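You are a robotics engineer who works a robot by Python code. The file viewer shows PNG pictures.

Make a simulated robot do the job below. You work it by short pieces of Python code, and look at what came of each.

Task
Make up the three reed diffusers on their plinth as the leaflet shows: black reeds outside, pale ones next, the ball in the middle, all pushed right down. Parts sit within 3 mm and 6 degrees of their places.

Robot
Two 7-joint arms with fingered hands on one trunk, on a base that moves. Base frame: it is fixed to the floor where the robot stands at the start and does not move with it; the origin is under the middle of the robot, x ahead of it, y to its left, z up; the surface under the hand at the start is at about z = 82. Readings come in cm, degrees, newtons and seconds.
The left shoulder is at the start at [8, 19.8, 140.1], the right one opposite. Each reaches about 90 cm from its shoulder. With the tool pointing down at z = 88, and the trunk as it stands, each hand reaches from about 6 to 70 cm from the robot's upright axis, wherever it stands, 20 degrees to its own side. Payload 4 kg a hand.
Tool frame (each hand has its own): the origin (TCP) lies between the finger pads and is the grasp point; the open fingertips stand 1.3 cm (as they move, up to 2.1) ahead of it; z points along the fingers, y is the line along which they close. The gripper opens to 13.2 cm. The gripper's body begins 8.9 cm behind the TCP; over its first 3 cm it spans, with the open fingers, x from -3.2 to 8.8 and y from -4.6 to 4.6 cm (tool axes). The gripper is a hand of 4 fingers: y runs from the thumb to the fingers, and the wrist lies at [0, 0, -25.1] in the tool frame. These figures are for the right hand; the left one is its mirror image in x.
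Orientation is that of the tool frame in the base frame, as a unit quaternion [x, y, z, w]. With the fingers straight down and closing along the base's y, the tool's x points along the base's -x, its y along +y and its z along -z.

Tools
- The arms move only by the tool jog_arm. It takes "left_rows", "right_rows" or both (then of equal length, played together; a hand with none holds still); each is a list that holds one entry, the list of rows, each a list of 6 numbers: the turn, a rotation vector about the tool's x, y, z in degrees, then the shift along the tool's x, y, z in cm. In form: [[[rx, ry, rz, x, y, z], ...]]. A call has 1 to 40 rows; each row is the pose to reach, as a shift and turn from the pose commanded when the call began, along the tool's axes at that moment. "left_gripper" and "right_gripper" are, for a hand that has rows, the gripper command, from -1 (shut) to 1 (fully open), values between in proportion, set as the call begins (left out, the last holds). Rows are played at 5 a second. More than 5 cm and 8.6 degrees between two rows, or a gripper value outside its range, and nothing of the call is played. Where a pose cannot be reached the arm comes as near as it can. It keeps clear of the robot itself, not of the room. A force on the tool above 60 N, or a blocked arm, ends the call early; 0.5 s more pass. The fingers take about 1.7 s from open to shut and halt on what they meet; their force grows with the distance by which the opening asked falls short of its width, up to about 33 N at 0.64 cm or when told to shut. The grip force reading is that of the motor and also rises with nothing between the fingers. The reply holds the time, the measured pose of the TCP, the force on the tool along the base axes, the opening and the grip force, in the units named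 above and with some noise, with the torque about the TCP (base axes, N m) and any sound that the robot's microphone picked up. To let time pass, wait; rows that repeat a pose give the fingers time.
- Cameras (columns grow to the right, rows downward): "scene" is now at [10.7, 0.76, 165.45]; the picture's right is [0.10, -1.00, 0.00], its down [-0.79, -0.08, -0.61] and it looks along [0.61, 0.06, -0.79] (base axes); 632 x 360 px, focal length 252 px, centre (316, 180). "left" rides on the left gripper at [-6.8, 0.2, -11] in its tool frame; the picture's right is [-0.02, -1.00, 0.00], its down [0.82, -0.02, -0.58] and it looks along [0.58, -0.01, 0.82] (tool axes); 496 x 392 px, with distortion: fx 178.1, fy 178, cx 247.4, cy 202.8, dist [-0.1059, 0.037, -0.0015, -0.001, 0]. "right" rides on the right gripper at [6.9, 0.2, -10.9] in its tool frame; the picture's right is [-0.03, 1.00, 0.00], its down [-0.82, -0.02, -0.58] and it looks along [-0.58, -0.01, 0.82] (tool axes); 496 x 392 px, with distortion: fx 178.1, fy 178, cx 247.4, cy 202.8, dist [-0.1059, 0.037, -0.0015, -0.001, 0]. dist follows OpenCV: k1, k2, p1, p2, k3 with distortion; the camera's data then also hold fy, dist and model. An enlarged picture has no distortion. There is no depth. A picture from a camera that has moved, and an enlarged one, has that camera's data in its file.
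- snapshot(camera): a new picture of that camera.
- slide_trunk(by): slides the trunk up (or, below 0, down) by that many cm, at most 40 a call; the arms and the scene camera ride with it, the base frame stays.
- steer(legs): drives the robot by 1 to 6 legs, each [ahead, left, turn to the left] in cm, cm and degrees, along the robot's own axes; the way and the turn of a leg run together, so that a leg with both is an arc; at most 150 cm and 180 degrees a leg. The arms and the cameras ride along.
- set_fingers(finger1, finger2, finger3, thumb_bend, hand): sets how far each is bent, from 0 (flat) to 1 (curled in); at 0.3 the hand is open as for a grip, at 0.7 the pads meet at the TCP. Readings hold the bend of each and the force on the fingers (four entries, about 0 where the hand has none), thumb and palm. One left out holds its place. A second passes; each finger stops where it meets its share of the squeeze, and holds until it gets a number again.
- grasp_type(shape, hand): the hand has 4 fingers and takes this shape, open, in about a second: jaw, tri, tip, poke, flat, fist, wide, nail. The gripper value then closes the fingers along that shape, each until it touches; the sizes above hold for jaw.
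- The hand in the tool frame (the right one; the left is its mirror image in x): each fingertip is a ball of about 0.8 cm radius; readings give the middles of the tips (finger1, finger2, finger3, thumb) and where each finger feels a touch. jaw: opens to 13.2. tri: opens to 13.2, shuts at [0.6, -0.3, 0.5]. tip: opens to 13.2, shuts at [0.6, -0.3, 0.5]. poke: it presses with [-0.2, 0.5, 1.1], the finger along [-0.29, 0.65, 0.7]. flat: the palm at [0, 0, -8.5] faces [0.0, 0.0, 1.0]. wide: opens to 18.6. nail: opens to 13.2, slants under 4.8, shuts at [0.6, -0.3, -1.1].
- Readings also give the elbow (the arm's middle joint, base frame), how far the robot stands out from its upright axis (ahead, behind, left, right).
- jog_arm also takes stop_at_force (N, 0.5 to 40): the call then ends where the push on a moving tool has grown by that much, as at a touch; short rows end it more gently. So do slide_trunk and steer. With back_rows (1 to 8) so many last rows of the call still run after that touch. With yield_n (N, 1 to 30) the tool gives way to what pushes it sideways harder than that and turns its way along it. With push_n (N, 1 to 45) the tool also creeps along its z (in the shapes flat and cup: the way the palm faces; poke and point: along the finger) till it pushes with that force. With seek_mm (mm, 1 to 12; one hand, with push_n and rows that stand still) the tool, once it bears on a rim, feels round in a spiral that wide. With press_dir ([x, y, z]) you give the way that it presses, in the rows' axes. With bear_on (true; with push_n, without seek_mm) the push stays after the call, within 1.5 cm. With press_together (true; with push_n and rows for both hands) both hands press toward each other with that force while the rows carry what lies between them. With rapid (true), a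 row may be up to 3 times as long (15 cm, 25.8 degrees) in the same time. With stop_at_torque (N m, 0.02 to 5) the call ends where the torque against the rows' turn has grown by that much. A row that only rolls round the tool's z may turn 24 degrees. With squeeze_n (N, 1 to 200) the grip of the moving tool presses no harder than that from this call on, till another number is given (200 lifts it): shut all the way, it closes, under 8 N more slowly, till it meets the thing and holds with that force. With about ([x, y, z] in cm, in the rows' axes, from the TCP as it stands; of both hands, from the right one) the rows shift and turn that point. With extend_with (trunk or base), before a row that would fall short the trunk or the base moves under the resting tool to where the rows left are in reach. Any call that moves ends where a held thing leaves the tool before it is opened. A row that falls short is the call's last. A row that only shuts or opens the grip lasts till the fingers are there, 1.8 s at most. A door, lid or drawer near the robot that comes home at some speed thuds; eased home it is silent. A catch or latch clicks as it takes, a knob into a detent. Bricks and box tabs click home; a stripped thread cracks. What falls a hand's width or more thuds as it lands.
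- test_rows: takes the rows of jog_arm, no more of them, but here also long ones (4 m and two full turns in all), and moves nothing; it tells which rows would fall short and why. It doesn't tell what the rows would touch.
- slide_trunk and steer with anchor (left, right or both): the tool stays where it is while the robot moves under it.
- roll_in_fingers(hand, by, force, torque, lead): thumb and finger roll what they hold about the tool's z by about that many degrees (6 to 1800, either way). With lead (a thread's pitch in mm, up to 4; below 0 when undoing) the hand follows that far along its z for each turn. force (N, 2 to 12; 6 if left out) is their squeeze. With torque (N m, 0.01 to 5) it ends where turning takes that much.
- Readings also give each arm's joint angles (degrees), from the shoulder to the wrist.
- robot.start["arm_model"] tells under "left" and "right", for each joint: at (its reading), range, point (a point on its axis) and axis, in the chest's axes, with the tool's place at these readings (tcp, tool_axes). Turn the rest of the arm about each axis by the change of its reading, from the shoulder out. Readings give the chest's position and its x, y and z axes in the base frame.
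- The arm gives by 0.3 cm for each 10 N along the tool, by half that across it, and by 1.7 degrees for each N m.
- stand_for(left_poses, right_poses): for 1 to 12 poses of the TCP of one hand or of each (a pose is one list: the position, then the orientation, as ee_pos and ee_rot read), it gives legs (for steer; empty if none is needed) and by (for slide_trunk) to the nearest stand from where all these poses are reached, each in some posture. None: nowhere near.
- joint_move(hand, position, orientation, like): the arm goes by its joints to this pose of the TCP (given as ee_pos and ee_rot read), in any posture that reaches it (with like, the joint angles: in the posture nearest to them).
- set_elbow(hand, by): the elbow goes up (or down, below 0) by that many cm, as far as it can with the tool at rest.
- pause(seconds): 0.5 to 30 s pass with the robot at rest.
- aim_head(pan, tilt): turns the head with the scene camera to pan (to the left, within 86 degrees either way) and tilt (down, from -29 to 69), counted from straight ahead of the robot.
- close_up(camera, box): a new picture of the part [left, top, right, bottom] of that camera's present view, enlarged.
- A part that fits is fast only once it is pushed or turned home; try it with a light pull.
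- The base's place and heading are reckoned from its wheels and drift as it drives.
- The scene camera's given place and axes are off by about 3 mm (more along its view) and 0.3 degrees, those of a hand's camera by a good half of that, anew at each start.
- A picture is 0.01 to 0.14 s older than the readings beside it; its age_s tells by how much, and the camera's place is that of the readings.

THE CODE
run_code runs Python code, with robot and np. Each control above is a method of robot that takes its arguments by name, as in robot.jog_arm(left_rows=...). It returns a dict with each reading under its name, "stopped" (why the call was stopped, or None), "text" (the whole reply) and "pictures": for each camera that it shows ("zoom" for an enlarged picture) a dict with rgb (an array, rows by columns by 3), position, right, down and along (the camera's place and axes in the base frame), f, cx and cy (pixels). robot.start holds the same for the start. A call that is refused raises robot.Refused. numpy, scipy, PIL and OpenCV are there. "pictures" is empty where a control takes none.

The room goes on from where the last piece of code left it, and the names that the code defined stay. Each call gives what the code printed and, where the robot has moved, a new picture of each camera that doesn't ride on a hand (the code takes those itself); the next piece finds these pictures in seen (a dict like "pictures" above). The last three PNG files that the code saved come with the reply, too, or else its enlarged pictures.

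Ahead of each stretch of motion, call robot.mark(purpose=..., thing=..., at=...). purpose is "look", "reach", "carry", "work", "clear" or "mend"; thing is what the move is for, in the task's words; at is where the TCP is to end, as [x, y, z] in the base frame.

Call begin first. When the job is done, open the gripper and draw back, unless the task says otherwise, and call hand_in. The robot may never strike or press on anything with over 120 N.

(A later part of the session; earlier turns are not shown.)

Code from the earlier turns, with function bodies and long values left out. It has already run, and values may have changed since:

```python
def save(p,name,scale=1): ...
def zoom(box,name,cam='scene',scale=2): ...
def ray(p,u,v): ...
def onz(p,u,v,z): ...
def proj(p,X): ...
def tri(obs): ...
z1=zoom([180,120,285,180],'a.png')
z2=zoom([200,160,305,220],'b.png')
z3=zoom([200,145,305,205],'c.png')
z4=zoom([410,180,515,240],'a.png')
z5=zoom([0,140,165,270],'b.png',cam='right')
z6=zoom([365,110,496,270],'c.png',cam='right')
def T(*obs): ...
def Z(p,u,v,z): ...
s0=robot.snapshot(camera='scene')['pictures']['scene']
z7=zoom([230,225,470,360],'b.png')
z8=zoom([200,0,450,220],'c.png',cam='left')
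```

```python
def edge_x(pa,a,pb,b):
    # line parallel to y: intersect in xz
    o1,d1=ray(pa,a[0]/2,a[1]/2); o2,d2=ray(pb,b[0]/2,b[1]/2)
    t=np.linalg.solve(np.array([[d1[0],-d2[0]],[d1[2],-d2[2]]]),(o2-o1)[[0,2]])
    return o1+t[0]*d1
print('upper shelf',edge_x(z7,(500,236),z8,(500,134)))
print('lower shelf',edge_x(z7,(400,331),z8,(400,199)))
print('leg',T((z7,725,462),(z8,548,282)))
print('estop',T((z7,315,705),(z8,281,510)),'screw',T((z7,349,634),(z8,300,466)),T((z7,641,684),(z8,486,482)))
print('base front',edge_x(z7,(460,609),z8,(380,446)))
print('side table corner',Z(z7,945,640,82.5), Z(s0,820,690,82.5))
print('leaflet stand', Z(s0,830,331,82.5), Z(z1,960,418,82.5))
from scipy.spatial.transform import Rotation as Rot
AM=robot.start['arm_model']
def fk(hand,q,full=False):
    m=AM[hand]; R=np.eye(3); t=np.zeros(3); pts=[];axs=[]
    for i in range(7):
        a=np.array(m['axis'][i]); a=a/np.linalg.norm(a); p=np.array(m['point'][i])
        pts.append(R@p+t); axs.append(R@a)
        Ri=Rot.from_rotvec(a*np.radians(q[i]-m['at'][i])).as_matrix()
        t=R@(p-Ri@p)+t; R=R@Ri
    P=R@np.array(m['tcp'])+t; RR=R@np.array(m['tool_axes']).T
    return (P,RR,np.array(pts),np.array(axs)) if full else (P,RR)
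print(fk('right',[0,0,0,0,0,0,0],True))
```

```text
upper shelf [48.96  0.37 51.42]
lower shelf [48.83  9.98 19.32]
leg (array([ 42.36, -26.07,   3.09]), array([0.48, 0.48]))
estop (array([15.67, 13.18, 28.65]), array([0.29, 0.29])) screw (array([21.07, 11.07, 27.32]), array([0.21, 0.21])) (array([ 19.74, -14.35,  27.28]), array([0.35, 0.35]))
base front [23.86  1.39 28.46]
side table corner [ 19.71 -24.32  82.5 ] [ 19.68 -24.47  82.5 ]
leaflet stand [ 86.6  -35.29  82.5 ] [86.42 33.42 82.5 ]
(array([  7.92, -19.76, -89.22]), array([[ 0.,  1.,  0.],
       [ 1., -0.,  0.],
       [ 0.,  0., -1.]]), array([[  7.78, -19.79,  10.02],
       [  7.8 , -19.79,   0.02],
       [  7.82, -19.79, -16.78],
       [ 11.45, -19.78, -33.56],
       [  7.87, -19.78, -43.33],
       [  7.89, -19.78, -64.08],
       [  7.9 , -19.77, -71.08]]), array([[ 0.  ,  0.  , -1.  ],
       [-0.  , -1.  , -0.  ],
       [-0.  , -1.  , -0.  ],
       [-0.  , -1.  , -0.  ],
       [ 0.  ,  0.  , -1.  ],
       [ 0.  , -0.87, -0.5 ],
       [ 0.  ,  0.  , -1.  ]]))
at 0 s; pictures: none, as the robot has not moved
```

```python
def height_on_vertical(p,u,v,xy):
    o,d=ray(p,u/2,v/2); t=((np.array(xy)-o[:2])@d[:2])/(d[:2]@d[:2]); X=o+t*d; return X
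reeds_px={ # base, top
(0,0):((306,617),(97,263),'B'),(0,1):((420,625),(232,270),'B'),(0,2):((534,633),(360,279),'P'),(0,3):((650,639),(521,268),'P'),(0,4):((766,647),(629,275),'B'),
(1,0):((349,518),(173,143),'B'),(1,1):((461,525),(296,150),'P'),(1,2):((573,533),(434,165),'P'),(1,3):((685,539),(556,165),'B'),(1,4):((798,547),(691,181),'B'),
(2,0):((392,425),(267,141),'O'),(2,1):((501,431),(334,70),'P'),(2,2):((608,438),(507,155),'O'),(2,3):((717,443),(596,75),'P'),(2,4):((826,448),(750,169),'O')}
for k,(b,t,c) in reeds_px.items():
    B=Z(z1,*b,86.2); print(k,c,B,height_on_vertical(z1,*t,B[:2]))
print('ball dia',70/2/1512.4*((np.array([81,44,98])-z1['position'])@z1['along']),'reed dia',17/2/1512.4*((np.array([72,40,100])-z1['position'])@z1['along']))
for n,pts in dict(green=[(702,308),(989,306),(991,226),(710,232)],blue=[(793,165),(1064,190),(1082,114),(818,88)],orange=[(250,552),(553,490),(543,405),(245,465)]).items():
    P=np.array([Z(z3,*q,90.65) for q in pts]); print(n,P.mean(0),[np.linalg.norm(P[i]-P[(i+1)%4]).round(2) for i in range(4)],np.degrees(np.arctan2(*(P[0]+P[3]-P[1]-P[2])[[1,0]])))
for n,pts in dict(mid=[(667,572),(785,560),(774,326),(665,338)],right=[(863,558),(971,587),(1076,354),(974,328)]).items():
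    P=np.array([Z(z2,*q,85.35) for q in pts]); print(n,P.mean(0),[np.linalg.norm(P[i]-P[(i+1)%4]).round(2) for i in range(4)],np.degrees(np.arctan2(*(P[2]+P[3]-P[1]-P[0])[[1,0]])))
print('lid3 corner',Z(z2,50,274,85.35))
for n,pts in dict(mid=[(372,424),(682,447),(652,345),(350,323)],right=[(806,458),(1119,483),(1079,378),(774,354)],left=[(249,413),(230,313)],corner=[(1197,563),(1095,309)]).items():
    P=np.array([Z(z4,*q,85.85) for q in pts]); print(n,P,P.mean(0))
z9=zoom([185,160,290,220],'a.png')
zl=zoom([345,112,400,143],'b.png',scale=2)
```

```text
(0, 0) B [71.82 51.97 86.2 ] [ 71.56  52.27 102.89]
(0, 1) B [71.84 47.99 86.2 ] [ 71.67  48.2  102.86]
(0, 2) P [71.87 44.02 86.2 ] [ 71.67  44.31 102.86]
(0, 3) P [71.99 40.04 86.2 ] [ 72.29  39.55 103.14]
(0, 4) B [72.02 36.04 86.2 ] [ 71.98  36.11 103.48]
(1, 0) B [76.31 52.1  86.2 ] [ 76.53  51.82 103.21]
(1, 1) P [76.37 48.1  86.2 ] [ 76.5   47.92 103.28]
(1, 2) P [76.38 44.1  86.2 ] [ 76.61  43.75 102.94]
(1, 3) B [76.48 40.14 86.2 ] [ 76.64  39.86 103.24]
(1, 4) B [76.49 36.14 86.2 ] [ 76.69  35.77 102.91]
(2, 0) O [80.77 52.14 86.2 ] [80.92 51.94 99.42]
(2, 1) P [80.86 48.15 86.2 ] [ 80.68  48.41 102.84]
(2, 2) O [80.89 44.24 86.2 ] [81.04 44.   99.39]
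(2, 3) P [81.02 40.3  86.2 ] [ 81.13  40.1  102.93]
(2, 4) O [81.15 36.37 86.2 ] [81.29 36.1  99.24]
ball dia 2.28376247355197 reed dia 0.5136252522480824
green [72.83 24.52 90.65] [np.float64(9.23), np.float64(3.43), np.float64(9.21), np.float64(3.25)] 96.53661398417687
blue [78.74 22.65 90.65] [np.float64(9.21), np.float64(3.48), np.float64(9.18), np.float64(3.58)] 88.14605051554858
orange [63.14 36.56 90.65] [np.float64(9.07), np.float64(3.43), np.float64(9.11), np.float64(3.41)] 110.3795985223302
mid [62.1  27.11 85.35] [np.float64(3.61), np.float64(9.07), np.float64(3.53), np.float64(9.01)] 14.485003223187096
right [62.56 19.15 85.35] [np.float64(3.59), np.float64(9.19), np.float64(3.56), np.float64(9.2)] -11.451867830987654
lid3 corner [66.7  50.9  85.35]
mid [[ 60.24 -39.68  85.85]
 [ 60.32 -48.73  85.85]
 [ 63.88 -48.77  85.85]
 [ 63.8  -39.74  85.85]] [ 62.06 -44.23  85.85]
right [[ 60.29 -52.31  85.85]
 [ 60.31 -61.29  85.85]
 [ 63.91 -61.36  85.85]
 [ 63.9  -52.39  85.85]] [ 62.1  -56.84  85.85]
left [[ 60.28 -36.08  85.85]
 [ 63.82 -36.13  85.85]] [ 62.05 -36.1   85.85]
corner [[ 57.8  -62.62  85.85]
 [ 66.51 -62.71  85.85]] [ 62.15 -62.66  85.85]
at 0 s; pictures: a.png, b.png
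```

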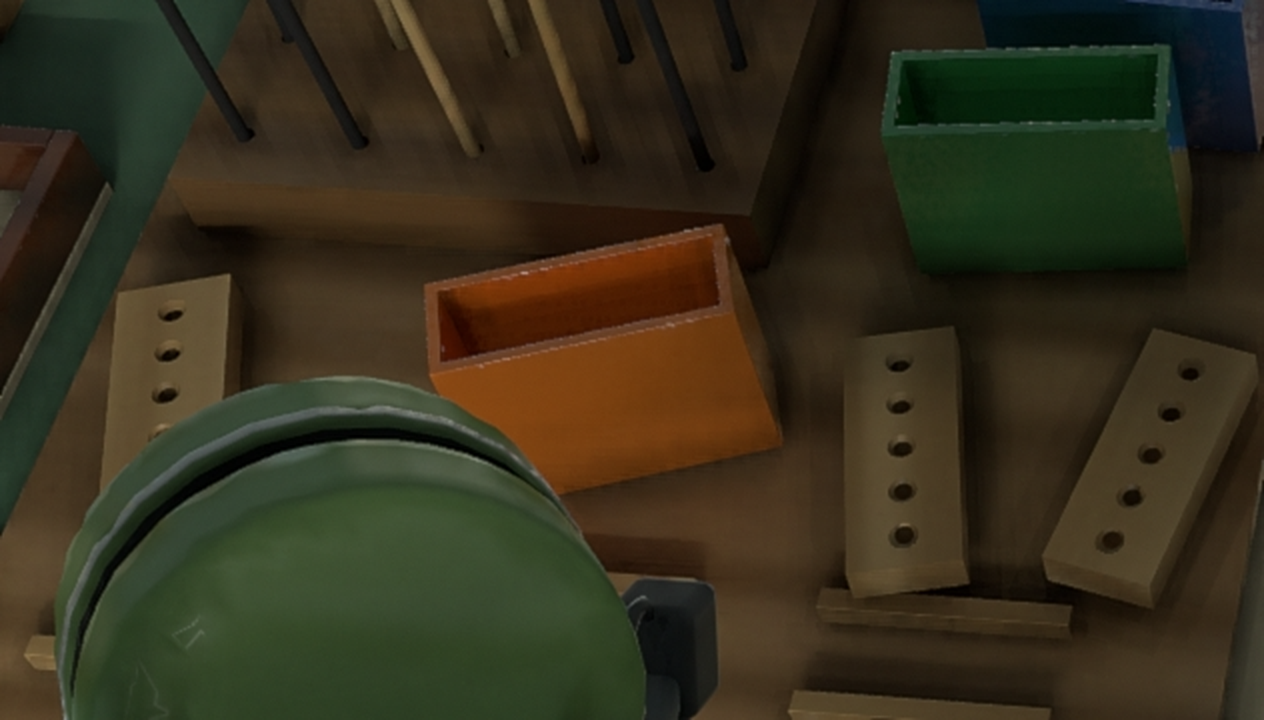

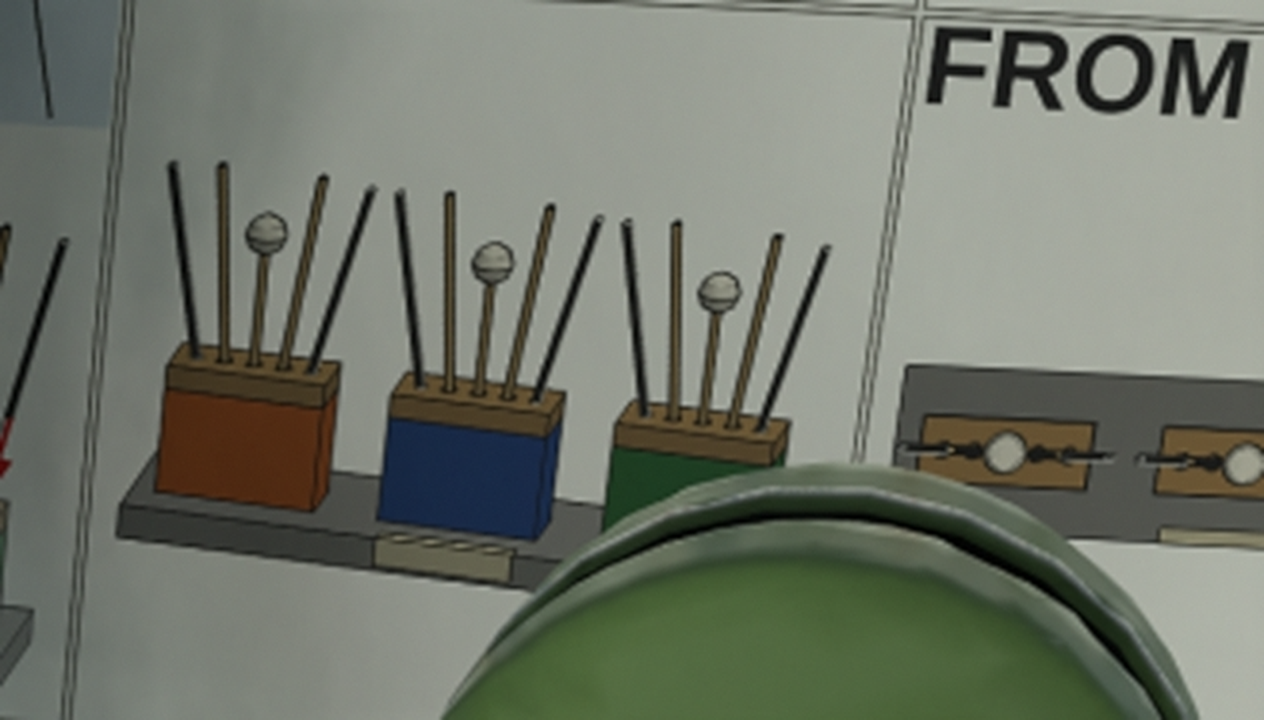

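```python
for q in [(380,426),(290,425),(250,432),(222,462),(211,500)]: print('low',Z(z8,*q,4))
for q in [(380,446),(290,445),(250,457),(222,487),(209,540),(207,660),(222,700),(470,450),(505,468),(522,505),(515,560)]: print('top',Z(z8,*q,27.5))
from scipy.optimize import least_squares
LIM=np.array(AM['right']['range'])
def Rz(a): return Rot.from_euler('z',a,degrees=True).as_matrix()
def ik(P,R,stand,q0,hand='right',w=0.002):
    bx,by,h,cz=stand
    Pc=Rz(-h)@(np.array(P)-np.array([bx,by,cz])); Rc=Rz(-h)@R
    def f(q):
        p,r=fk(hand,q)
        return np.r_[p-Pc,20*Rot.from_matrix(r@Rc.T).as_rotvec(),w*(q-q0)]
    s=least_squares(f,np.clip(q0,LIM[:,0]+2.1,LIM[:,1]-2.1),bounds=(LIM[:,0]+2,LIM[:,1]-2))
    return s.x,np.linalg.norm(s.fun[:6])
def Rdown(xaz):
    x=np.array([np.cos(np.radians(xaz)),np.sin(np.radians(xaz)),0]); z=np.array([0,0,-1.]); return np.stack([x,np.cross(z,x),z],1)
def Rincl(az,th,top=True):
    h=np.array([np.cos(np.radians(az)),np.sin(np.radians(az)),0]); t=np.radians(th)
    z=h*np.cos(t)-np.array([0,0,np.sin(t)]); x=h*np.sin(t)+np.array([0,0,np.cos(t)])
    if not top: x=-x
    return np.stack([x,np.cross(z,x),z],1)
q0=np.array(AM['right']['at'],float)
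for stand in [(16.5,8.5,15,140),(16.5,8.5,15,130),(16.5,8.5,15,125)]:
    print(stand)
    for n,P,R in [('green',(72.8,24.5,88.8),Rdown(276.5)),('pR',(62.5,-57.2,89),Rdown(270)),('blue',(78.7,22.7,88.8),Rdown(268)),('orange',(63.1,36.6,88.8),Rdown(290)),('lidR',(62.5,19.1,84.5),Rdown(169)),('lidR up',(62.5,-57.2,92),Rdown(270)),('lid3',(62.5,51,84.5),Rdown(197))]:
        q,e=ik(P,R,stand,q0); print('  ',n,q.round(0),round(e,2))
```

```text
low [22.38 -4.4   4.  ]
low [22.18 10.42  4.  ]
low [20.98 16.94  4.  ]
low [16.2  21.46  4.  ]
low [ 9.86 23.24  4.  ]
top [23.68  1.1  27.5 ]
top [23.52 12.84 27.5 ]
top [21.94 17.97 27.5 ]
top [18.05 21.56 27.5 ]
top [10.73 23.23 27.5 ]
top [-9.02 23.29 27.5 ]
top [-16.81  20.65  27.5 ]
top [ 23.47 -10.76  27.5 ]
top [ 21.37 -16.01  27.5 ]
top [ 16.64 -19.83  27.5 ]
top [  8.84 -21.35  27.5 ]
(16.5, 8.5, 15, 140)
   green [ -22.   34.   13.   43.   36. -110. -114.] 0.0
   pR [  66.   48.  -12.   62.   38. -124. -170.] 8.92
   blue [ -17.   54.   -2.   27.   29.  -95. -117.] 0.01
   orange [ -38.   42.    8.   37.   33. -105. -114.] 0.0
   lidR [ -25.    2.   31.   61.   38. -115.   -1.] 0.0
   lidR up [  67.   49.  -12.   66.   45. -132. -170.] 7.65
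   lid3 [-46.  63. -12.  19.  18. -66. -28.] 6.9
(16.5, 8.5, 15, 130)
   green [ -22.   32.   21.   54.   51. -136.  -98.] 0.0
   pR [  70.   53.  -12.   69.   57. -145. -170.] 4.37
   blue [ -17.   44.   13.   42.   44. -124. -102.] 0.0
   orange [ -38.   37.   18.   49.   48. -131.  -99.] 0.0
   lidR [ -25.   -3.   47.   65.   53. -138.   14.] 0.0
   lidR up [  70.   55.  -12.   69.   61. -149. -170.] 2.92
   lid3 [-46.  72. -12.  19.  24. -83. -22.] 4.28
(16.5, 8.5, 15, 125)
   green [ -22.   34.   23.   57.   62. -150.  -87.] 0.0
   pR [  70.   57.  -12.   69.   63. -151. -170.] 1.97
   blue [ -17.   45.   17.   45.   52. -137.  -94.] 0.0
   orange [ -38.   38.   21.   52.   57. -144.  -90.] 0.0
   lidR [ -25.   -6.   60.   59.   60. -148.   21.] 0.0
   lidR up [  70.   60.  -12.   67.   65. -153. -170.] 0.58
   lid3 [-46.  76. -12.  19.  27. -90. -19.] 3.4
at 0 s; pictures: none, as the robot has not moved
```

```python
LOG=[]
def show(r,keys=('right_ee_pos','right_ee_rot','right_wrist_force','right_finger_gap','right_gripper_force','right_joint angles','stopped','time')):
    print({k:(np.round(r[k],3).tolist() if isinstance(r.get(k),(list,np.ndarray)) else r.get(k)) for k in keys})
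robot.mark(purpose='reach',thing='green bottle',at=[71.4,7.6,98.6])
r=robot.steer(legs=[[19.0,6.9,10]]); print(r['text'])
r=robot.slide_trunk(by=-9,anchor='right'); print(r['text'])
last=r
```

```text
time: 2.4
left_ee_pos: [46.2, 36.41, 98.76]
left_ee_rot: [-0.09, 0.996, 0.0, 0.0]
left_wrist_force: [-1.6, 0.2, -0.7]
left_ft_torque: [0.01, -0.02, 0.01]
left_finger_gap: 13.17
left_gripper_force: 0.0
left_shape: jaw
left_bend: [0.3, 0.3, 0.3, 0.3]
left_finger forces: [0.1, 0.0, 0.0, 0.0, 0.1, 0.1]
left_fingertips: [[-1.83, 7.33, 0.53], [1.85, 7.36, 0.56], [1.78, -7.35, 0.51], [-1.82, -7.41, 0.54]]
left_joint angles: [5.8, -60.3, 78.1, 92.2, 55.6, -142.2, 139.7]
left_elbow: [17.48, 28.05, 117.1]
right_ee_pos: [71.73, 8.26, 98.59]
right_ee_rot: [-0.091, 0.996, -0.002, -0.001]
right_wrist_force: [-0.3, 0.6, -1.2]
right_ft_torque: [-0.01, -0.04, 0.03]
right_finger_gap: 13.19
right_gripper_force: 0.0
right_shape: jaw
right_bend: [0.3, 0.3, 0.3, 0.3]
right_finger forces: [0.0, 0.0, 0.1, 0.0, 0.0, 0.0]
right_fingertips: [[1.86, 7.4, 0.45], [-1.84, 7.33, 0.45], [-1.74, -7.47, 0.48], [1.76, -7.4, 0.57]]
right_joint angles: [-12.4, 1.5, 47.6, 64.6, 62.0, -150.3, -15.5]
right_elbow: [44.45, -3.12, 114.96]
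trunk travel left (down, up): [-81.0, 3.0]
robot x, y, heading: [18.4, 8.66, 10.6]
stands out: [57.7, 27.5, 30.6, 27.8]
chest position: [19.08, 8.87, 140.03]
chest axes: [[0.9835, 0.1808, -0.0027], [-0.1808, 0.9835, -0.0007], [0.0025, 0.0012, 1.0]]
head pan, tilt: [5.5, 52.2]
time: 5.1
left_ee_pos: [46.1, 36.29, 94.48]
left_ee_rot: [-0.09, 0.996, 0.0, 0.0]
left_wrist_force: [0.3, 0.0, 0.7]
left_ft_torque: [0.03, -0.01, 0.0]
left_finger_gap: 13.17
left_gripper_force: 0.1
left_shape: jaw
left_bend: [0.3, 0.3, 0.3, 0.3]
left_finger forces: [0.1, 0.0, 0.1, 0.1, 0.0, 0.0]
left_fingertips: [[-1.83, 7.33, 0.53], [1.85, 7.36, 0.56], [1.78, -7.35, 0.51], [-1.82, -7.41, 0.54]]
left_joint angles: [5.7, -56.5, 72.1, 94.0, 54.8, -141.2, 139.1]
left_elbow: [17.34, 27.88, 112.94]
right_ee_pos: [71.68, 8.21, 98.83]
right_ee_rot: [-0.091, 0.996, -0.001, 0.0]
right_wrist_force: [0.0, 0.0, 0.6]
right_ft_torque: [0.02, -0.01, 0.02]
right_finger_gap: 13.19
right_gripper_force: 0.1
right_shape: jaw
right_bend: [0.3, 0.3, 0.3, 0.3]
right_finger forces: [0.1, 0.0, 0.1, 0.0, 0.1, 0.0]
right_fingertips: [[1.86, 7.4, 0.45], [-1.84, 7.33, 0.45], [-1.74, -7.47, 0.48], [1.76, -7.4, 0.57]]
right_joint angles: [-12.4, 0.9, 53.2, 62.3, 68.8, -158.1, -8.7]
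right_elbow: [44.8, -3.09, 113.42]
right hand out of reach, approached as far as the arm can: row 1
trunk travel left (down, up): [-78.3, 5.7]
robot x, y, heading: [18.38, 8.65, 10.6]
stands out: [57.2, 27.5, 30.5, 27.8]
chest position: [18.86, 8.72, 137.32]
chest axes: [[0.9835, 0.1807, -0.0015], [-0.1807, 0.9835, -0.0003], [0.0014, 0.0005, 1.0]]
head pan, tilt: [5.5, 52.2]
at 5 s; pictures: scene
```

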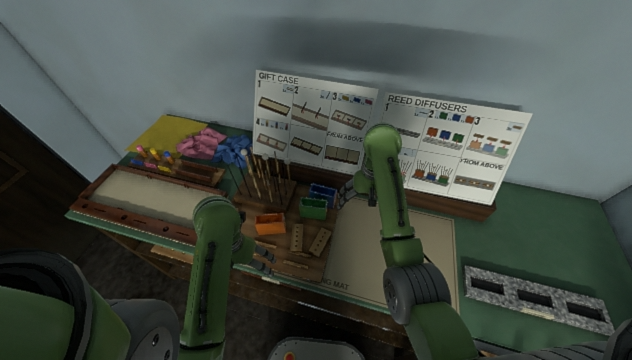

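```python
r=robot.snapshot(camera='right'); print(r.keys(), r['text'])
h1=r['pictures']['right']; save(h1,'a.png',2)
s1a=zoom([250,175,355,235],'b.png')
s1b=zoom([450,250,632,353],'c.png')
```

```text
dict_keys(['stopped', 'text', 'taken', 'pictures']) taken
at 5 s; pictures: a.png, b.png, c.png
```

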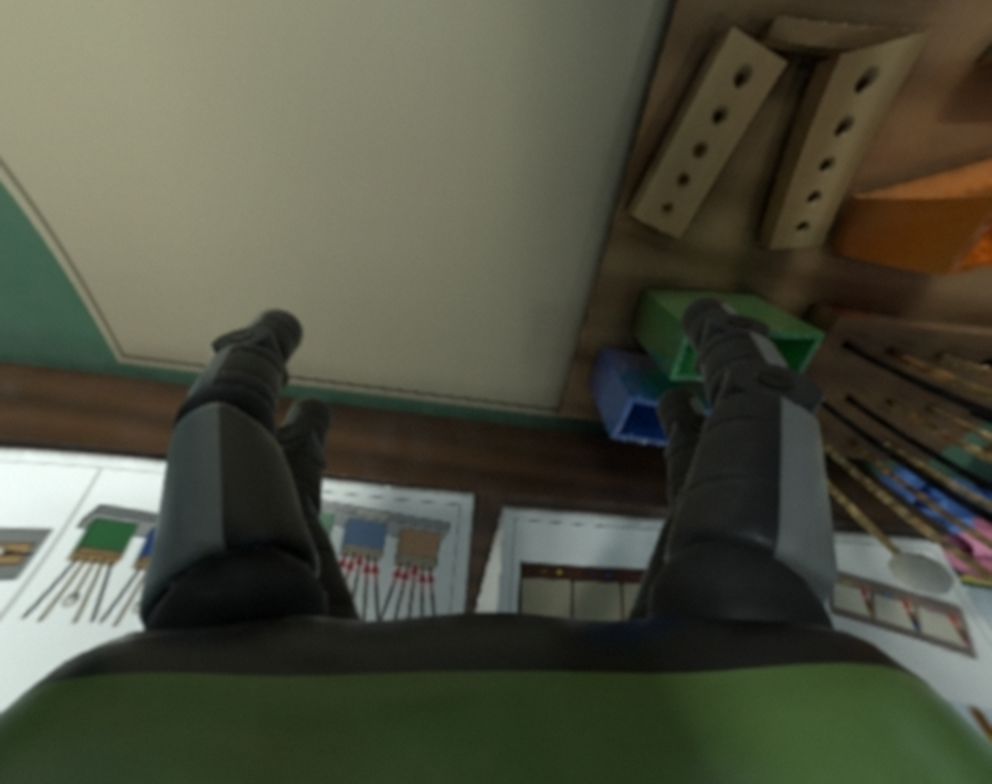

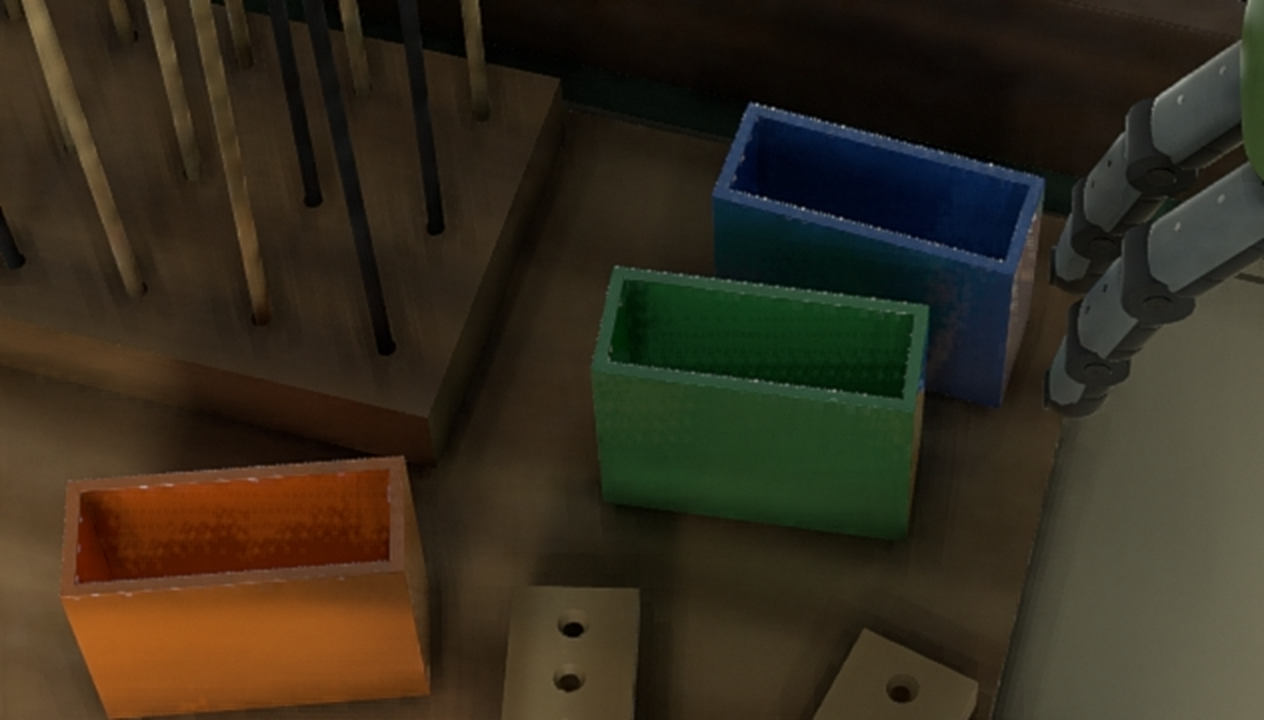

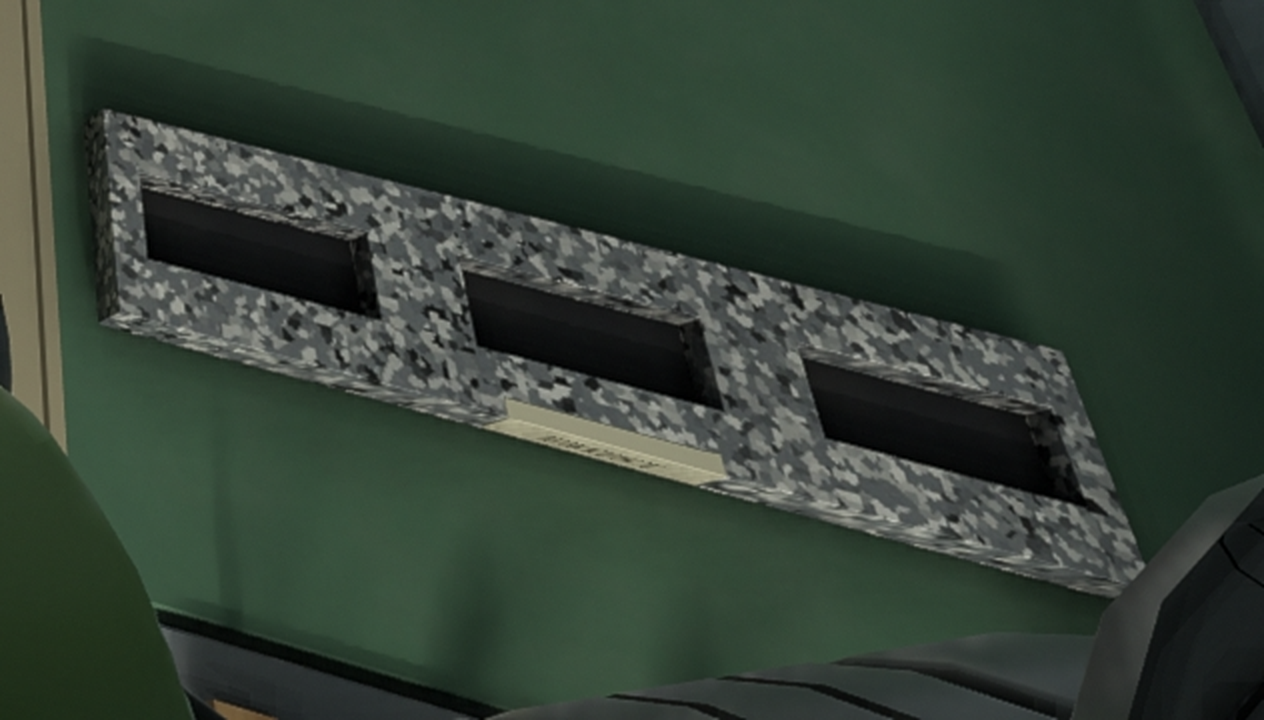

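```python
h1a=zoom([305,0,470,130],'a.png',cam='right')
h1b=zoom([285,120,450,250],'b.png',cam='right')
s1c=zoom([250,215,355,275],'c.png')
```

```text
at 5 s; pictures: a.png, b.png, c.png
```

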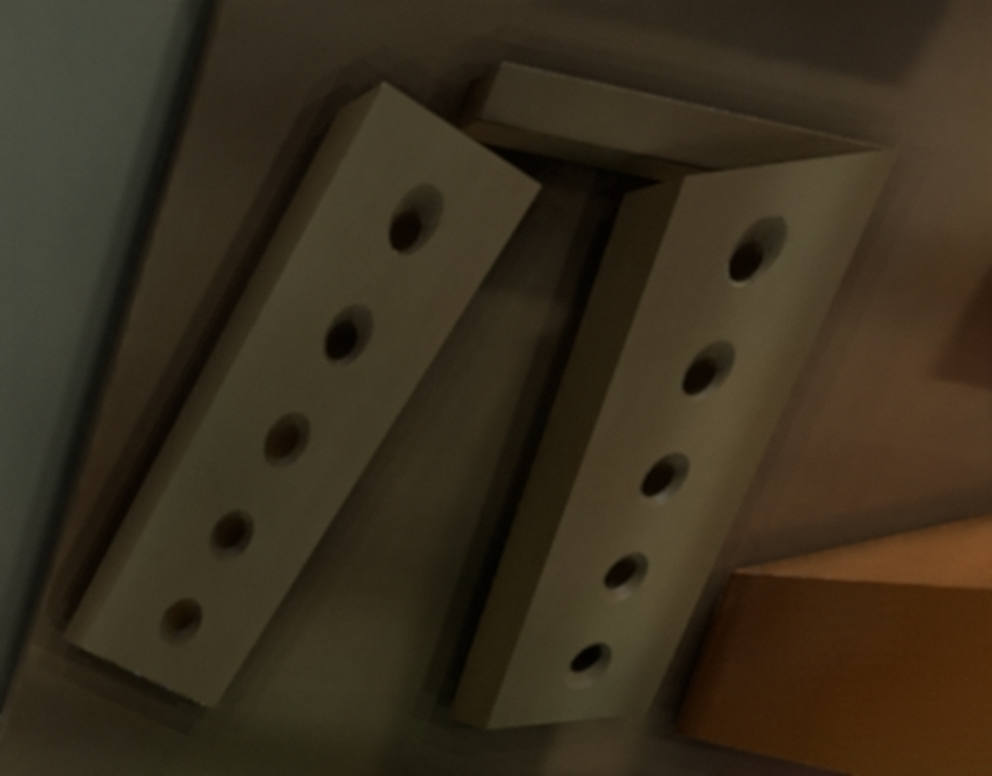

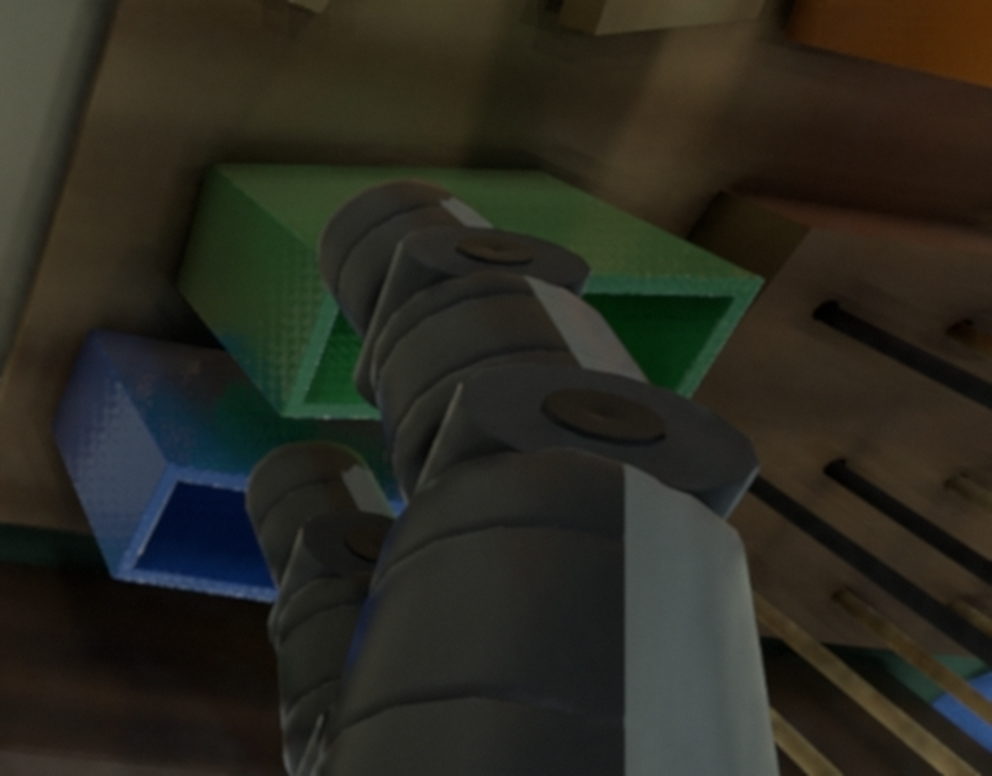

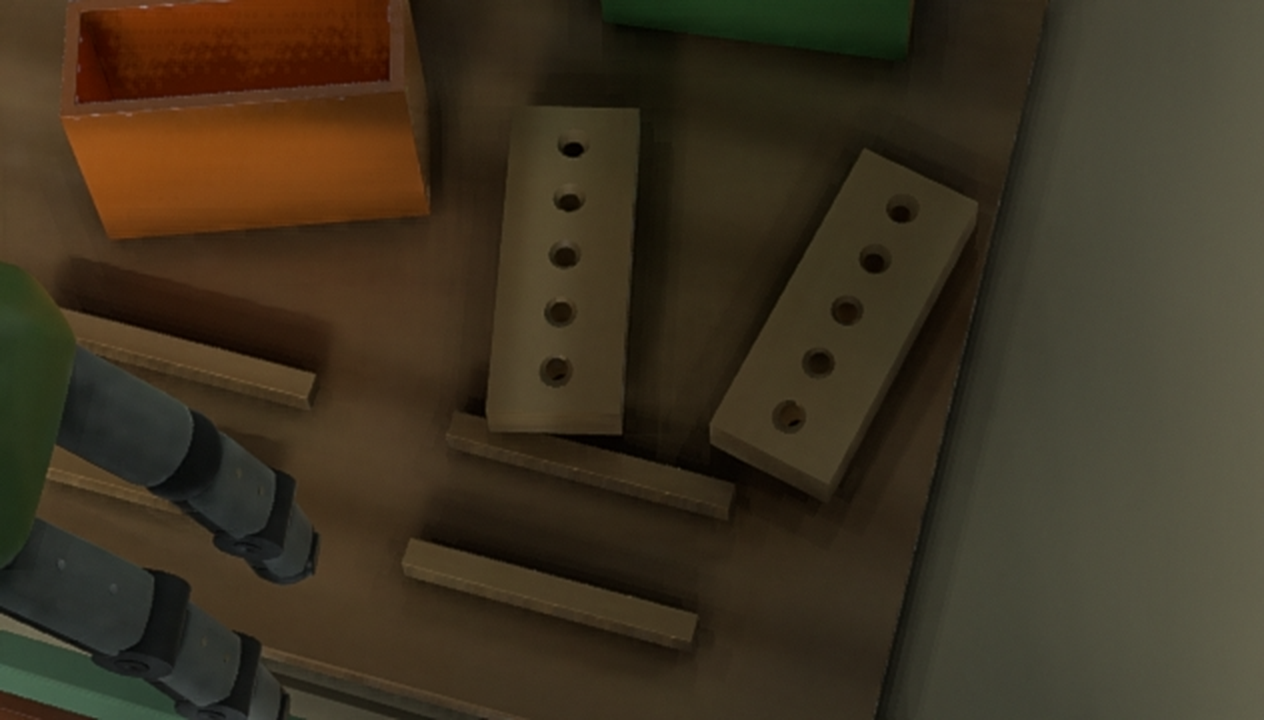

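```python
OBS=[]  # (view id, cam, stand, picture, name, u, v) in 2x pixels
def addobs(vid,cam,stand,p,d,s=2):
    for n,(u,v) in d.items(): OBS.append((vid,cam,stand,{k:p[k] for k in p if k!='rgb'},n,u/s,v/s))
addobs('s0','scene',0,z2,dict(M0=(723,535),M1=(722,490),M2=(721,447),M3=(720,404),M4=(719,363),R0=(930,540),R1=(950,495),R2=(971,453),R3=(991,412),R4=(1010,371),gFL=(702,128),gBL=(710,52),gFR=(989,126),gBR=(991,46),gFLb=(738,270),gFRb=(1006,266),oFR=(553,310),oBR=(543,225),oFRb=(601,446),oBL=(245,285),oFL=(250,372),Rfl=(863,558),Rfr=(971,587),Rbr=(1076,354),Rbl=(974,328),Mfr=(785,560),Mbr=(774,326)))
addobs('s0','scene',0,z3,dict(kFR=(572,395),r04=(526,347),r14=(559,247),bFL=(793,165),bFR=(1064,190),bBR=(1082,114),bBL=(818,88),bFRb=(1079,330)))
addobs('h0','right',0,z6,dict(M0=(716,311),M1=(691,353),M2=(667,393),M3=(647,430),M4=(626,466),R0=(507,327),R1=(468,371),R2=(431,411),gFL=(699,668),gBL=(650,725),gFLb=(520,534),oFR=(975,510),oBR=(921,583),oFRb=(722,382),kFR=(715,573),r04=(731,605),r14=(748,675),Rfl=(579,309),Rfr=(487,291),Mfr=(668,295),Mbr=(563,500)))
addobs('s0','scene',0,z4,dict(L1=(411,479),L2=(677,499),L3=(686,522),pMFL=(372,424),pMFR=(682,447),pMBR=(652,345),pRFL=(806,458),pRFR=(1119,483),pLFR=(249,413),PBR=(1095,309)))
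addobs('h0','right',0,z5,dict(L1=(366,271),L2=(100,279),L3=(78,254),pMFL=(433,323),pMFR=(135,332)))
addobs('s1','scene',1,s1b,dict(L1=(507,400),L2=(721,455),L3=(728,478),pMFL=(478,345),pMFR=(725,411),pMBR=(700,320),pRFL=(825,437),pRFR=(1091,507),pLFR=(380,319),PBR=(1062,350),pLFL=(148,258),PBL=(105,108),PFL=(119,316)))
addobs('s1','scene',1,s1a,dict(gFL=(593,369),gBL=(615,266),gFR=(917,409),gBR=(928,305),gFLb=(603,500),gFRb=(908,538),oFR=(405,570),oBR=(405,456),oFRb=(429,693),oBL=(68,482),oFL=(63,599),kFR=(429,415),r04=(386,349),r14=(435,230),bFL=(713,195),bFR=(1017,273),bBR=(1045,178),bBL=(751,102),bFRb=(1000,405)))
addobs('s1','scene',1,s1c,dict(M0=(556,370),M1=(561,311),M2=(565,254),M3=(569,198),M4=(573,144),R0=(789,415),R1=(818,362),R2=(847,310),R3=(875,258),R4=(902,208),Rfl=(710,426),Rfr=(830,484),Rbr=(978,203),Rbl=(865,149),Mfr=(623,416),Mbr=(640,108)))
addobs('h1','right',1,h1a,dict(M0=(758,248),M1=(708,367),M2=(665,475),M3=(626,574),M4=(589,664),R0=(416,218),R1=(348,333),R2=(287,438),R3=(232,533),R4=(181,620),Rfl=(542,186),Rfr=(384,82),Rbr=(68,640),Rbl=(211,709),Mfr=(683,176),Mbr=(489,729),oFRb=(735,572)))
addobs('h1','right',1,h1b,dict(gFL=(764,280),gBR=(283,417),gFLb=(540,172),gFRb=(216,164),bFR=(168,464),bBR=(114,580),bFRb=(93,331),kFR=(808,228),r04=(826,311),r14=(836,469)))
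def corr(p,e,drift=None):
    # e: 3 shift + 3 rot(deg) in camera axes
    C=np.stack([p['right'],p['down'],p['along']],1); U,_,Vt=np.linalg.svd(C); C=U@Vt
    pos=np.asarray(p['position'])+C@e[:3]; C=C@Rot.from_rotvec(np.radians(e[3:])).as_matrix()
    if drift is not None:
        Rr=Rz(drift[2]); c0=np.array([60,0,0]); pos=Rr@(pos-c0)+c0+np.array([drift[0],drift[1],0]); C=Rr@C
    q=dict(p); q.update(position=pos,right=C[:,0],down=C[:,1],along=C[:,2]); return q
KNOWN={}
def bundle(ref=1,verbose=True,obs=None):
    obs=OBS if obs is None else obs
    names=[n for n in sorted({o[4] for o in obs}) if n not in KNOWN and len({o[0] for o in obs if o[4]==n})>=2]
    ob=[o for o in obs if o[4] in names or o[4] in KNOWN]
    vids=sorted({o[0] for o in ob}); stands=sorted({o[2] for o in ob}-{ref})
    X0=np.array([tri([(o[3],o[5],o[6]) for o in ob if o[4]==n])[0] for n in names])
    groups={}
    for o in ob: groups.setdefault((o[0],o[1],o[2],o[3]['f'],o[3]['cx'],o[3]['cy'],tuple(o[3]['position'])),[]).append(o)
    nS=3*len(stands); nV=6*len(vids)
    def unpack(x): return x[:6],x[6:12],x[12:12+nS].reshape(-1,3),x[12+nS:12+nS+nV].reshape(-1,6),x[12+nS+nV:].reshape(-1,3)
    def f(x,det=False):
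        es,eh,ds,ev,X=unpack(x); res=[];lab=[]
        for k,g in groups.items():
            p=corr(g[0][3],(es if k[1]=='scene' else eh)+ev[vids.index(k[0])],None if k[2]==ref else ds[stands.index(k[2])])
            P=np.array([KNOWN[o[4]] if o[4] in KNOWN else X[names.index(o[4])] for o in g])
            res.append((proj(p,P)-np.array([[o[5],o[6]] for o in g]))/0.8); lab+=[(o[0],o[4]) for o in g]
        res=np.concatenate(res)
        if det: return res*0.8,lab
        return np.r_[res.ravel(),es/[.3,.3,.5,.3,.3,.3],eh/[.17,.17,.25,.17,.17,.17],(ds/[1,1,1]).ravel(),(ev/[.03,.03,.03,.06,.06,.06]).ravel()]
    s=least_squares(f,np.r_[np.zeros(12+nS+nV),X0.ravel()],loss='soft_l1',f_scale=2)
    es,eh,ds,ev,X=unpack(s.x); res,lab=f(s.x,True)
    sd=np.sqrt(np.diag(np.linalg.inv(s.jac.T@s.jac)))
    if verbose:
        print('scene',es,sd[:6],'\nhand',eh,sd[6:12],'\ndrift',stands,ds,'rms px',res.std())
        print('outliers',[(l,r.round(1).tolist()) for l,r in zip(lab,res) if np.linalg.norm(r)>2])
    return es,eh,dict(zip(stands,ds)),dict(zip(names,X)),dict(zip(vids,ev))
ES,EH,DS,PT,EV=bundle()
for n in PT: print(n,PT[n],end='; ')
```

```text
scene [ 0.07  0.4  -0.24 -0.23  0.15 -0.13] [0.22 0.25 0.49 0.14 0.15 0.16] 
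hand [0.04 0.11 0.04 0.08 0.06 0.1 ] [0.16 0.17 0.25 0.15 0.15 0.15] 
drift [0] [[0.55 0.15 0.07]] rms px 1.3244474059728197
outliers [(('s0', 'gFL'), [0.4, 2.9]), (('s0', 'r14'), [-2.8, -6.5]), (('h0', 'oFRb'), [-4.6, 1.6]), (('h0', 'r14'), [1.1, 13.6]), (('h1', 'Rbr'), [4.1, 1.6]), (('h1', 'r14'), [-2.9, -12.1])]
L1 [ 58.9  -41.16  84.86]; L2 [ 58.96 -48.89  84.93]; L3 [ 58.2  -49.    84.85]; M0 [58.18 25.86 85.7 ]; M1 [59.8  26.26 85.65]; M2 [61.43 26.7  85.6 ]; M3 [63.07 27.14 85.57]; M4 [64.72 27.58 85.5 ]; Mbr [66.28 26.11 85.61]; Mfr [57.54 23.8  85.68]; PBR [ 67.5  -64.14  84.31]; R0 [58.74 19.55 85.52]; R1 [60.4  19.2  85.53]; R2 [62.05 18.85 85.51]; R3 [63.7  18.51 85.52]; R4 [65.35 18.18 85.49]; Rbl [66.9  19.66 85.45]; Rbr [66.13 16.1  85.43]; Rfl [57.99 21.52 85.47]; Rfr [57.29 18.02 85.51]; bBL [79.63 26.69 91.18]; bBR [79.5  17.73 91.  ]; bFL [76.22 26.83 91.04]; bFR [75.94 17.74 91.09]; bFRb [75.97 17.83 83.86]; gBL [73.18 28.87 90.9 ]; gBR [74.39 19.93 90.87]; gFL [69.79 28.35 90.88]; gFLb [69.77 28.41 83.57]; gFR [71.11 19.4  90.74]; gFRb [70.81 19.43 83.85]; kFR [69.51 33.51 86.39]; oBL [62.42 40.83 90.99]; oBR [65.7  32.42 90.89]; oFL [58.91 39.3  91.57]; oFR [62.5  31.23 90.88]; oFRb [62.45 31.28 83.53]; pLFR [ 60.87 -36.83  84.62]; pMBR [ 64.48 -49.65  84.73]; pMFL [ 60.76 -40.42  84.8 ]; pMFR [ 60.87 -49.62  84.76]; pRFL [ 61.   -53.39  84.55]; pRFR [ 60.84 -62.27  84.96]; r04 [71.37 35.56 86.4 ]; r14 [73.7  34.57 89.56];
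at 5 s; pictures: none, as the robot has not moved
```

```python
OBS=[o for o in OBS if not (o[4]=='r14' and o[1]=='right') and not (o[0]=='h0' and o[4]=='oFRb') and not (o[0]=='h1' and o[4]=='Rbr')]
ES,EH,DS,PT,EV=bundle()
from scipy.spatial.transform import Slerp
from scipy.ndimage import gaussian_filter1d
def meas(r,hand='right'): return np.array(r[hand+'_ee_pos'],float),Rot.from_quat(r[hand+'_ee_rot']).as_matrix()
CMD={h:meas(last,h) for h in ('left','right')}
def dense(start,wps,blend=2.0):
    Ps=[np.array(start[0],float)]+[np.array(w[0],float) for w in wps]; Rs=[start[1]]
    for w in wps: Rs.append(w[1] if w[1] is not None else Rs[-1])
    L=[max(np.linalg.norm(Ps[i+1]-Ps[i]),np.degrees(Rot.from_matrix(Rs[i+1]@Rs[i].T).magnitude())*0.55,1e-3) for i in range(len(wps))]
    s=np.r_[0,np.cumsum(L)]; n=max(int(s[-1]/0.05),20); t=np.linspace(0,s[-1],n)
    P=np.stack([np.interp(t,s,np.array(Ps)[:,k]) for k in range(3)],1)
    Q=Slerp(s,Rot.from_matrix(np.array(Rs)))(np.clip(t,0,s[-1])).as_quat()
    for i in range(1,n):
        if Q[i]@Q[i-1]<0: Q[i]=-Q[i]
    if blend>0 and len(wps)>1:
        sg=blend/(t[1]-t[0]); m=min(int(4*sg)+1,n-1)
        def sm(A):
            E=np.r_[2*A[0]-A[m:0:-1],A,2*A[-1]-A[-2:-m-2:-1]]
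            return gaussian_filter1d(E,sg,axis=0)[m:m+n]
        P=sm(P); Q=sm(Q)
    return P,Rot.from_quat(Q)
def plan(start,wps,v=4.2,w=7.6,blend=1.5,n=None,v0=0.3,v1=0.2,acc=1.2):
    P,Q=dense(start,wps,blend)
    d=np.maximum(np.linalg.norm(np.diff(P,axis=0),axis=1),np.degrees((Q[1:]*Q[:-1].inv()).magnitude())*v/w)+1e-9
    s=np.r_[0,np.cumsum(d)]; sm=(s[1:]+s[:-1])/2
    sp=np.minimum(v,np.minimum(np.sqrt(v0**2+2*acc*sm),np.sqrt(v1**2+2*acc*0.7*(s[-1]-sm))))
    T=np.r_[0,np.cumsum(d/sp)]
    N=max(int(np.ceil(T[-1])),1) if n is None else n
    tt=np.linspace(0,T[-1],N+1)[1:]
    Pp=np.stack([np.interp(tt,T,P[:,k]) for k in range(3)],1); Rr=Slerp(T,Q)(np.clip(tt,0,T[-1])).as_matrix()
    return list(zip(Pp,Rr))
def to_rows(start,poses):
    P0,R0=start; return [np.r_[np.degrees(Rot.from_matrix(R0.T@R).as_rotvec()),R0.T@(P-P0)].round(4).tolist() for P,R in poses]
def gval(gap): return float(np.clip(-1+2*gap/13.2,-1,1))
def jog(poses,left=None,gap=None,hold=0,**kw):
    global last
    poses=list(poses)+[poses[-1]]*hold
    a=dict(right_rows=[to_rows(CMD['right'],poses)])
    if left is not None:
        left=list(left)+[left[-1]]*(len(poses)-len(left)); a['left_rows']=[to_rows(CMD['left'],left)]
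    if gap is not None: a['right_gripper']=gval(gap)
    r=robot.jog_arm(**a,**kw); last=r
    short='out of reach' in r['text']
    if r['stopped'] or short or 'push_n' in kw or 'yield_n' in kw: CMD['right']=meas(r)
    else: CMD['right']=poses[-1]
    if left is not None: CMD['left']=left[-1]
    P,R=meas(r)
    print('t',r['time'],'rows',len(poses),'pos',P,'err',P-poses[-1][0],'rot err',np.degrees(Rot.from_matrix(R@poses[-1][1].T).as_rotvec()),'F',r['right_wrist_force'],'gap',r['right_finger_gap'],'grip',r['right_gripper_force'],'q',np.round(r['right_joint angles']).astype(int).tolist(),'chest',r['chest position'][2],'stopped',r['stopped'])
    extra=[l for l in r['text'].split('\n') if not l.startswith(('left_','right_','time','trunk travel','robot x','stands out','chest','head pan'))]
    if extra: print(extra)
    return r
def go(wps,gap=None,hold=0,pk={},**kw): return jog(plan(CMD['right'],wps,**pk),gap=gap,hold=hold,**kw)
def test(wps,start=None,**pk):
    poses=plan(CMD['right'],wps,**pk); 
    if len(poses)>40: poses=plan(CMD['right'],wps,n=40,**pk)
    print(len(poses),robot.test_rows(right_rows=[to_rows(CMD['right'],poses)])['text'])
def rect(names):
    P=np.array([PT[n] for n in names]); c=P.mean(0); d=P[0]+P[3]-P[1]-P[2]; return c,np.degrees(np.arctan2(d[1],d[0]))
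for b in 'gbo': print(b,rect([b+'FL',b+'FR',b+'BR',b+'BL']))
cg,ag=rect(['gFL','gFR','gBR','gBL']); cb,ab=rect(['bFL','bFR','bBR','bBL'])
test([([72,24.8,95],Rdown(ag)),([72,24.8,90.3],None),([72,24.8,95],None),([70,12,95],None),([66,-25,96],Rdown(90)),([62.7,-58,96],None),([62.7,-58,89.5],None)])
test([([77.8,22.3,95],Rdown(ab)),([77.8,22.3,90.3],None)])
Lp=plan(CMD['left'],[([42,48,97],Rdown(215)),([30,60,99],Rdown(245))])
print(len(Lp),robot.test_rows(left_rows=[to_rows(CMD['left'],Lp)])['text'])
```

```text
scene [-0.01  0.47 -0.23 -0.21  0.2  -0.21] [0.22 0.25 0.49 0.14 0.15 0.16] 
hand [0.01 0.13 0.04 0.13 0.01 0.06] [0.16 0.18 0.25 0.15 0.15 0.15] 
drift [0] [[0.6  0.19 0.1 ]] rms px 0.4491288335282899
outliers [(('s0', 'gFL'), [0.3, 2.7])]
g (array([72.16, 24.17, 90.74]), np.float64(98.24919927941357))
b (array([77.92, 22.3 , 90.92]), np.float64(88.89235821650809))
o (array([62.4 , 35.98, 90.96]), np.float64(112.49210705445891))
39 every row is in reach
right fingertips at the last pose, as now bent (base frame): [[70.0, -56.3, 89.0], [70.0, -59.9, 89.0], [55.2, -59.8, 89.0], [55.2, -56.2, 89.0]]
18 every row is in reach
right fingertips at the last pose, as now bent (base frame): [[85.1, 23.9, 89.9], [85.1, 20.3, 89.9], [70.3, 20.6, 89.9], [70.3, 24.2, 89.9]]
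12 left hand would fall short: row 1, 2, 3, 4, 5, 6, 7, 8, 9, 10, 11, 12 (row 1: the arm would meet the robot's body; short by 0.6 cm and 1.0 degrees; another posture of the arm reaches the last pose; with extend_with the robot looks for a place from which the rows are in reach)
left fingertips at the last pose, as now bent (base frame): [[24.0, 64.7, 98.6], [22.5, 61.4, 98.6], [35.9, 55.2, 98.6], [37.4, 58.4, 98.6]]
at 5 s; pictures: scene
```

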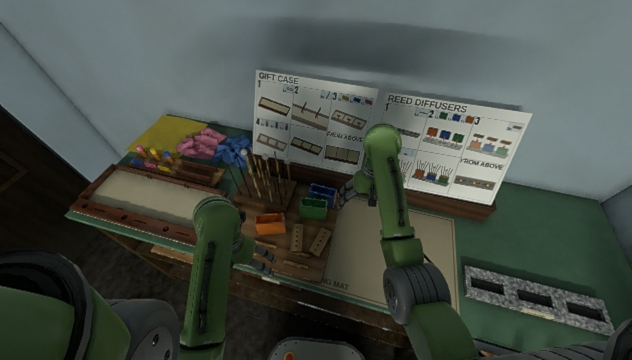

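```python
print(CMD['left'][0], last['left_joint angles'])
for wps in [[([44,50,96],Rdown(210)),([32,66,96],Rdown(240))],[([48,42,95],Rdown(195)),([44,55,95],Rdown(215)),([33,68,95],Rdown(245))],[([48,42,98],Rdown(195)),([44,56,98],Rdown(215)),([34,70,98],Rdown(245))],[([46.1,36.3,94.5],None)]]:
    Lp=plan(CMD['left'],wps)
    print(len(Lp),robot.test_rows(left_rows=[to_rows(CMD['left'],Lp)])['text'])
```

```text
[46.1  36.29 94.48] [5.7, -56.5, 72.1, 94.0, 54.8, -141.2, 139.1]
12 left hand would fall short: row 1, 2, 3, 4, 5, 6, 7, 8, 9, 10, 11, 12 (row 1: the arm would meet the robot's body; short by 0.8 cm and 1.0 degrees; another posture of the arm reaches the last pose; with extend_with the robot looks for a place from which the rows are in reach)
left fingertips at the last pose, as now bent (base frame): [[26.4, 71.2, 95.6], [24.6, 68.1, 95.6], [37.4, 60.7, 95.6], [39.2, 63.8, 95.6]]
13 left hand would fall short: row 1, 2, 3, 4, 5, 6, 7, 8, 9, 10, 11, 12, 13 (row 1: the arm would meet the robot's body; short by 0.7 cm and 1.0 degrees; another posture of the arm reaches the last pose; with extend_with the robot looks for a place from which the rows are in reach)
left fingertips at the last pose, as now bent (base frame): [[27.0, 72.7, 94.6], [25.5, 69.4, 94.6], [38.9, 63.2, 94.6], [40.4, 66.4, 94.6]]
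13 left hand would fall short: row 1, 2, 3, 4, 5, 6, 7, 8, 9, 10, 11, 12, 13 (row 1: the arm would meet the robot's body; short by 0.8 cm and 1.0 degrees; another posture of the arm reaches the last pose; with extend_with the robot looks for a place from which the rows are in reach)
left fingertips at the last pose, as now bent (base frame): [[28.0, 74.7, 97.6], [26.4, 71.4, 97.6], [39.9, 65.2, 97.6], [41.4, 68.4, 97.6]]
1 every row is in reach
left fingertips at the last pose, as now bent (base frame): [[46.5, 43.8, 94.1], [42.9, 43.2, 94.1], [45.6, 28.6, 94.1], [49.1, 29.3, 94.1]]
at 5 s; pictures: scene
```

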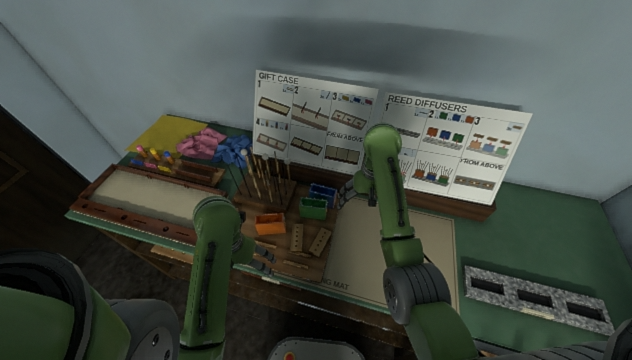

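```python
shL=np.array([18.86,8.72,0])+Rz(10.4)@np.array([7.8,19.72,0])
def pol(r,a,z): return [shL[0]+r*np.cos(np.radians(a)),shL[1]+r*np.sin(np.radians(a)),z]
d=CMD['left'][0]-shL; print(np.hypot(*d[:2]),np.degrees(np.arctan2(d[1],d[0])))
for wps in [[(pol(28,15,96),None)],[(pol(28,15,94.5),None)],[(pol(24,10,94.5),None)],[(pol(30,15,96),None),(pol(36,35,96),Rdown(210)),(pol(40,75,96),Rdown(250))],[(pol(33,15,97),None),(pol(37,35,97),Rdown(210)),(pol(42,75,96),Rdown(250))]]:
    Lp=plan(CMD['left'],wps)
    print(len(Lp),robot.test_rows(left_rows=[to_rows(CMD['left'],Lp)])['text'].split('\n')[0])
```

```text
24.09732667211143 16.306450608781635
4 every row is in reach
4 every row is in reach
3 every row is in reach
15 every row is in reach
16 every row is in reach
at 5 s; pictures: scene
```

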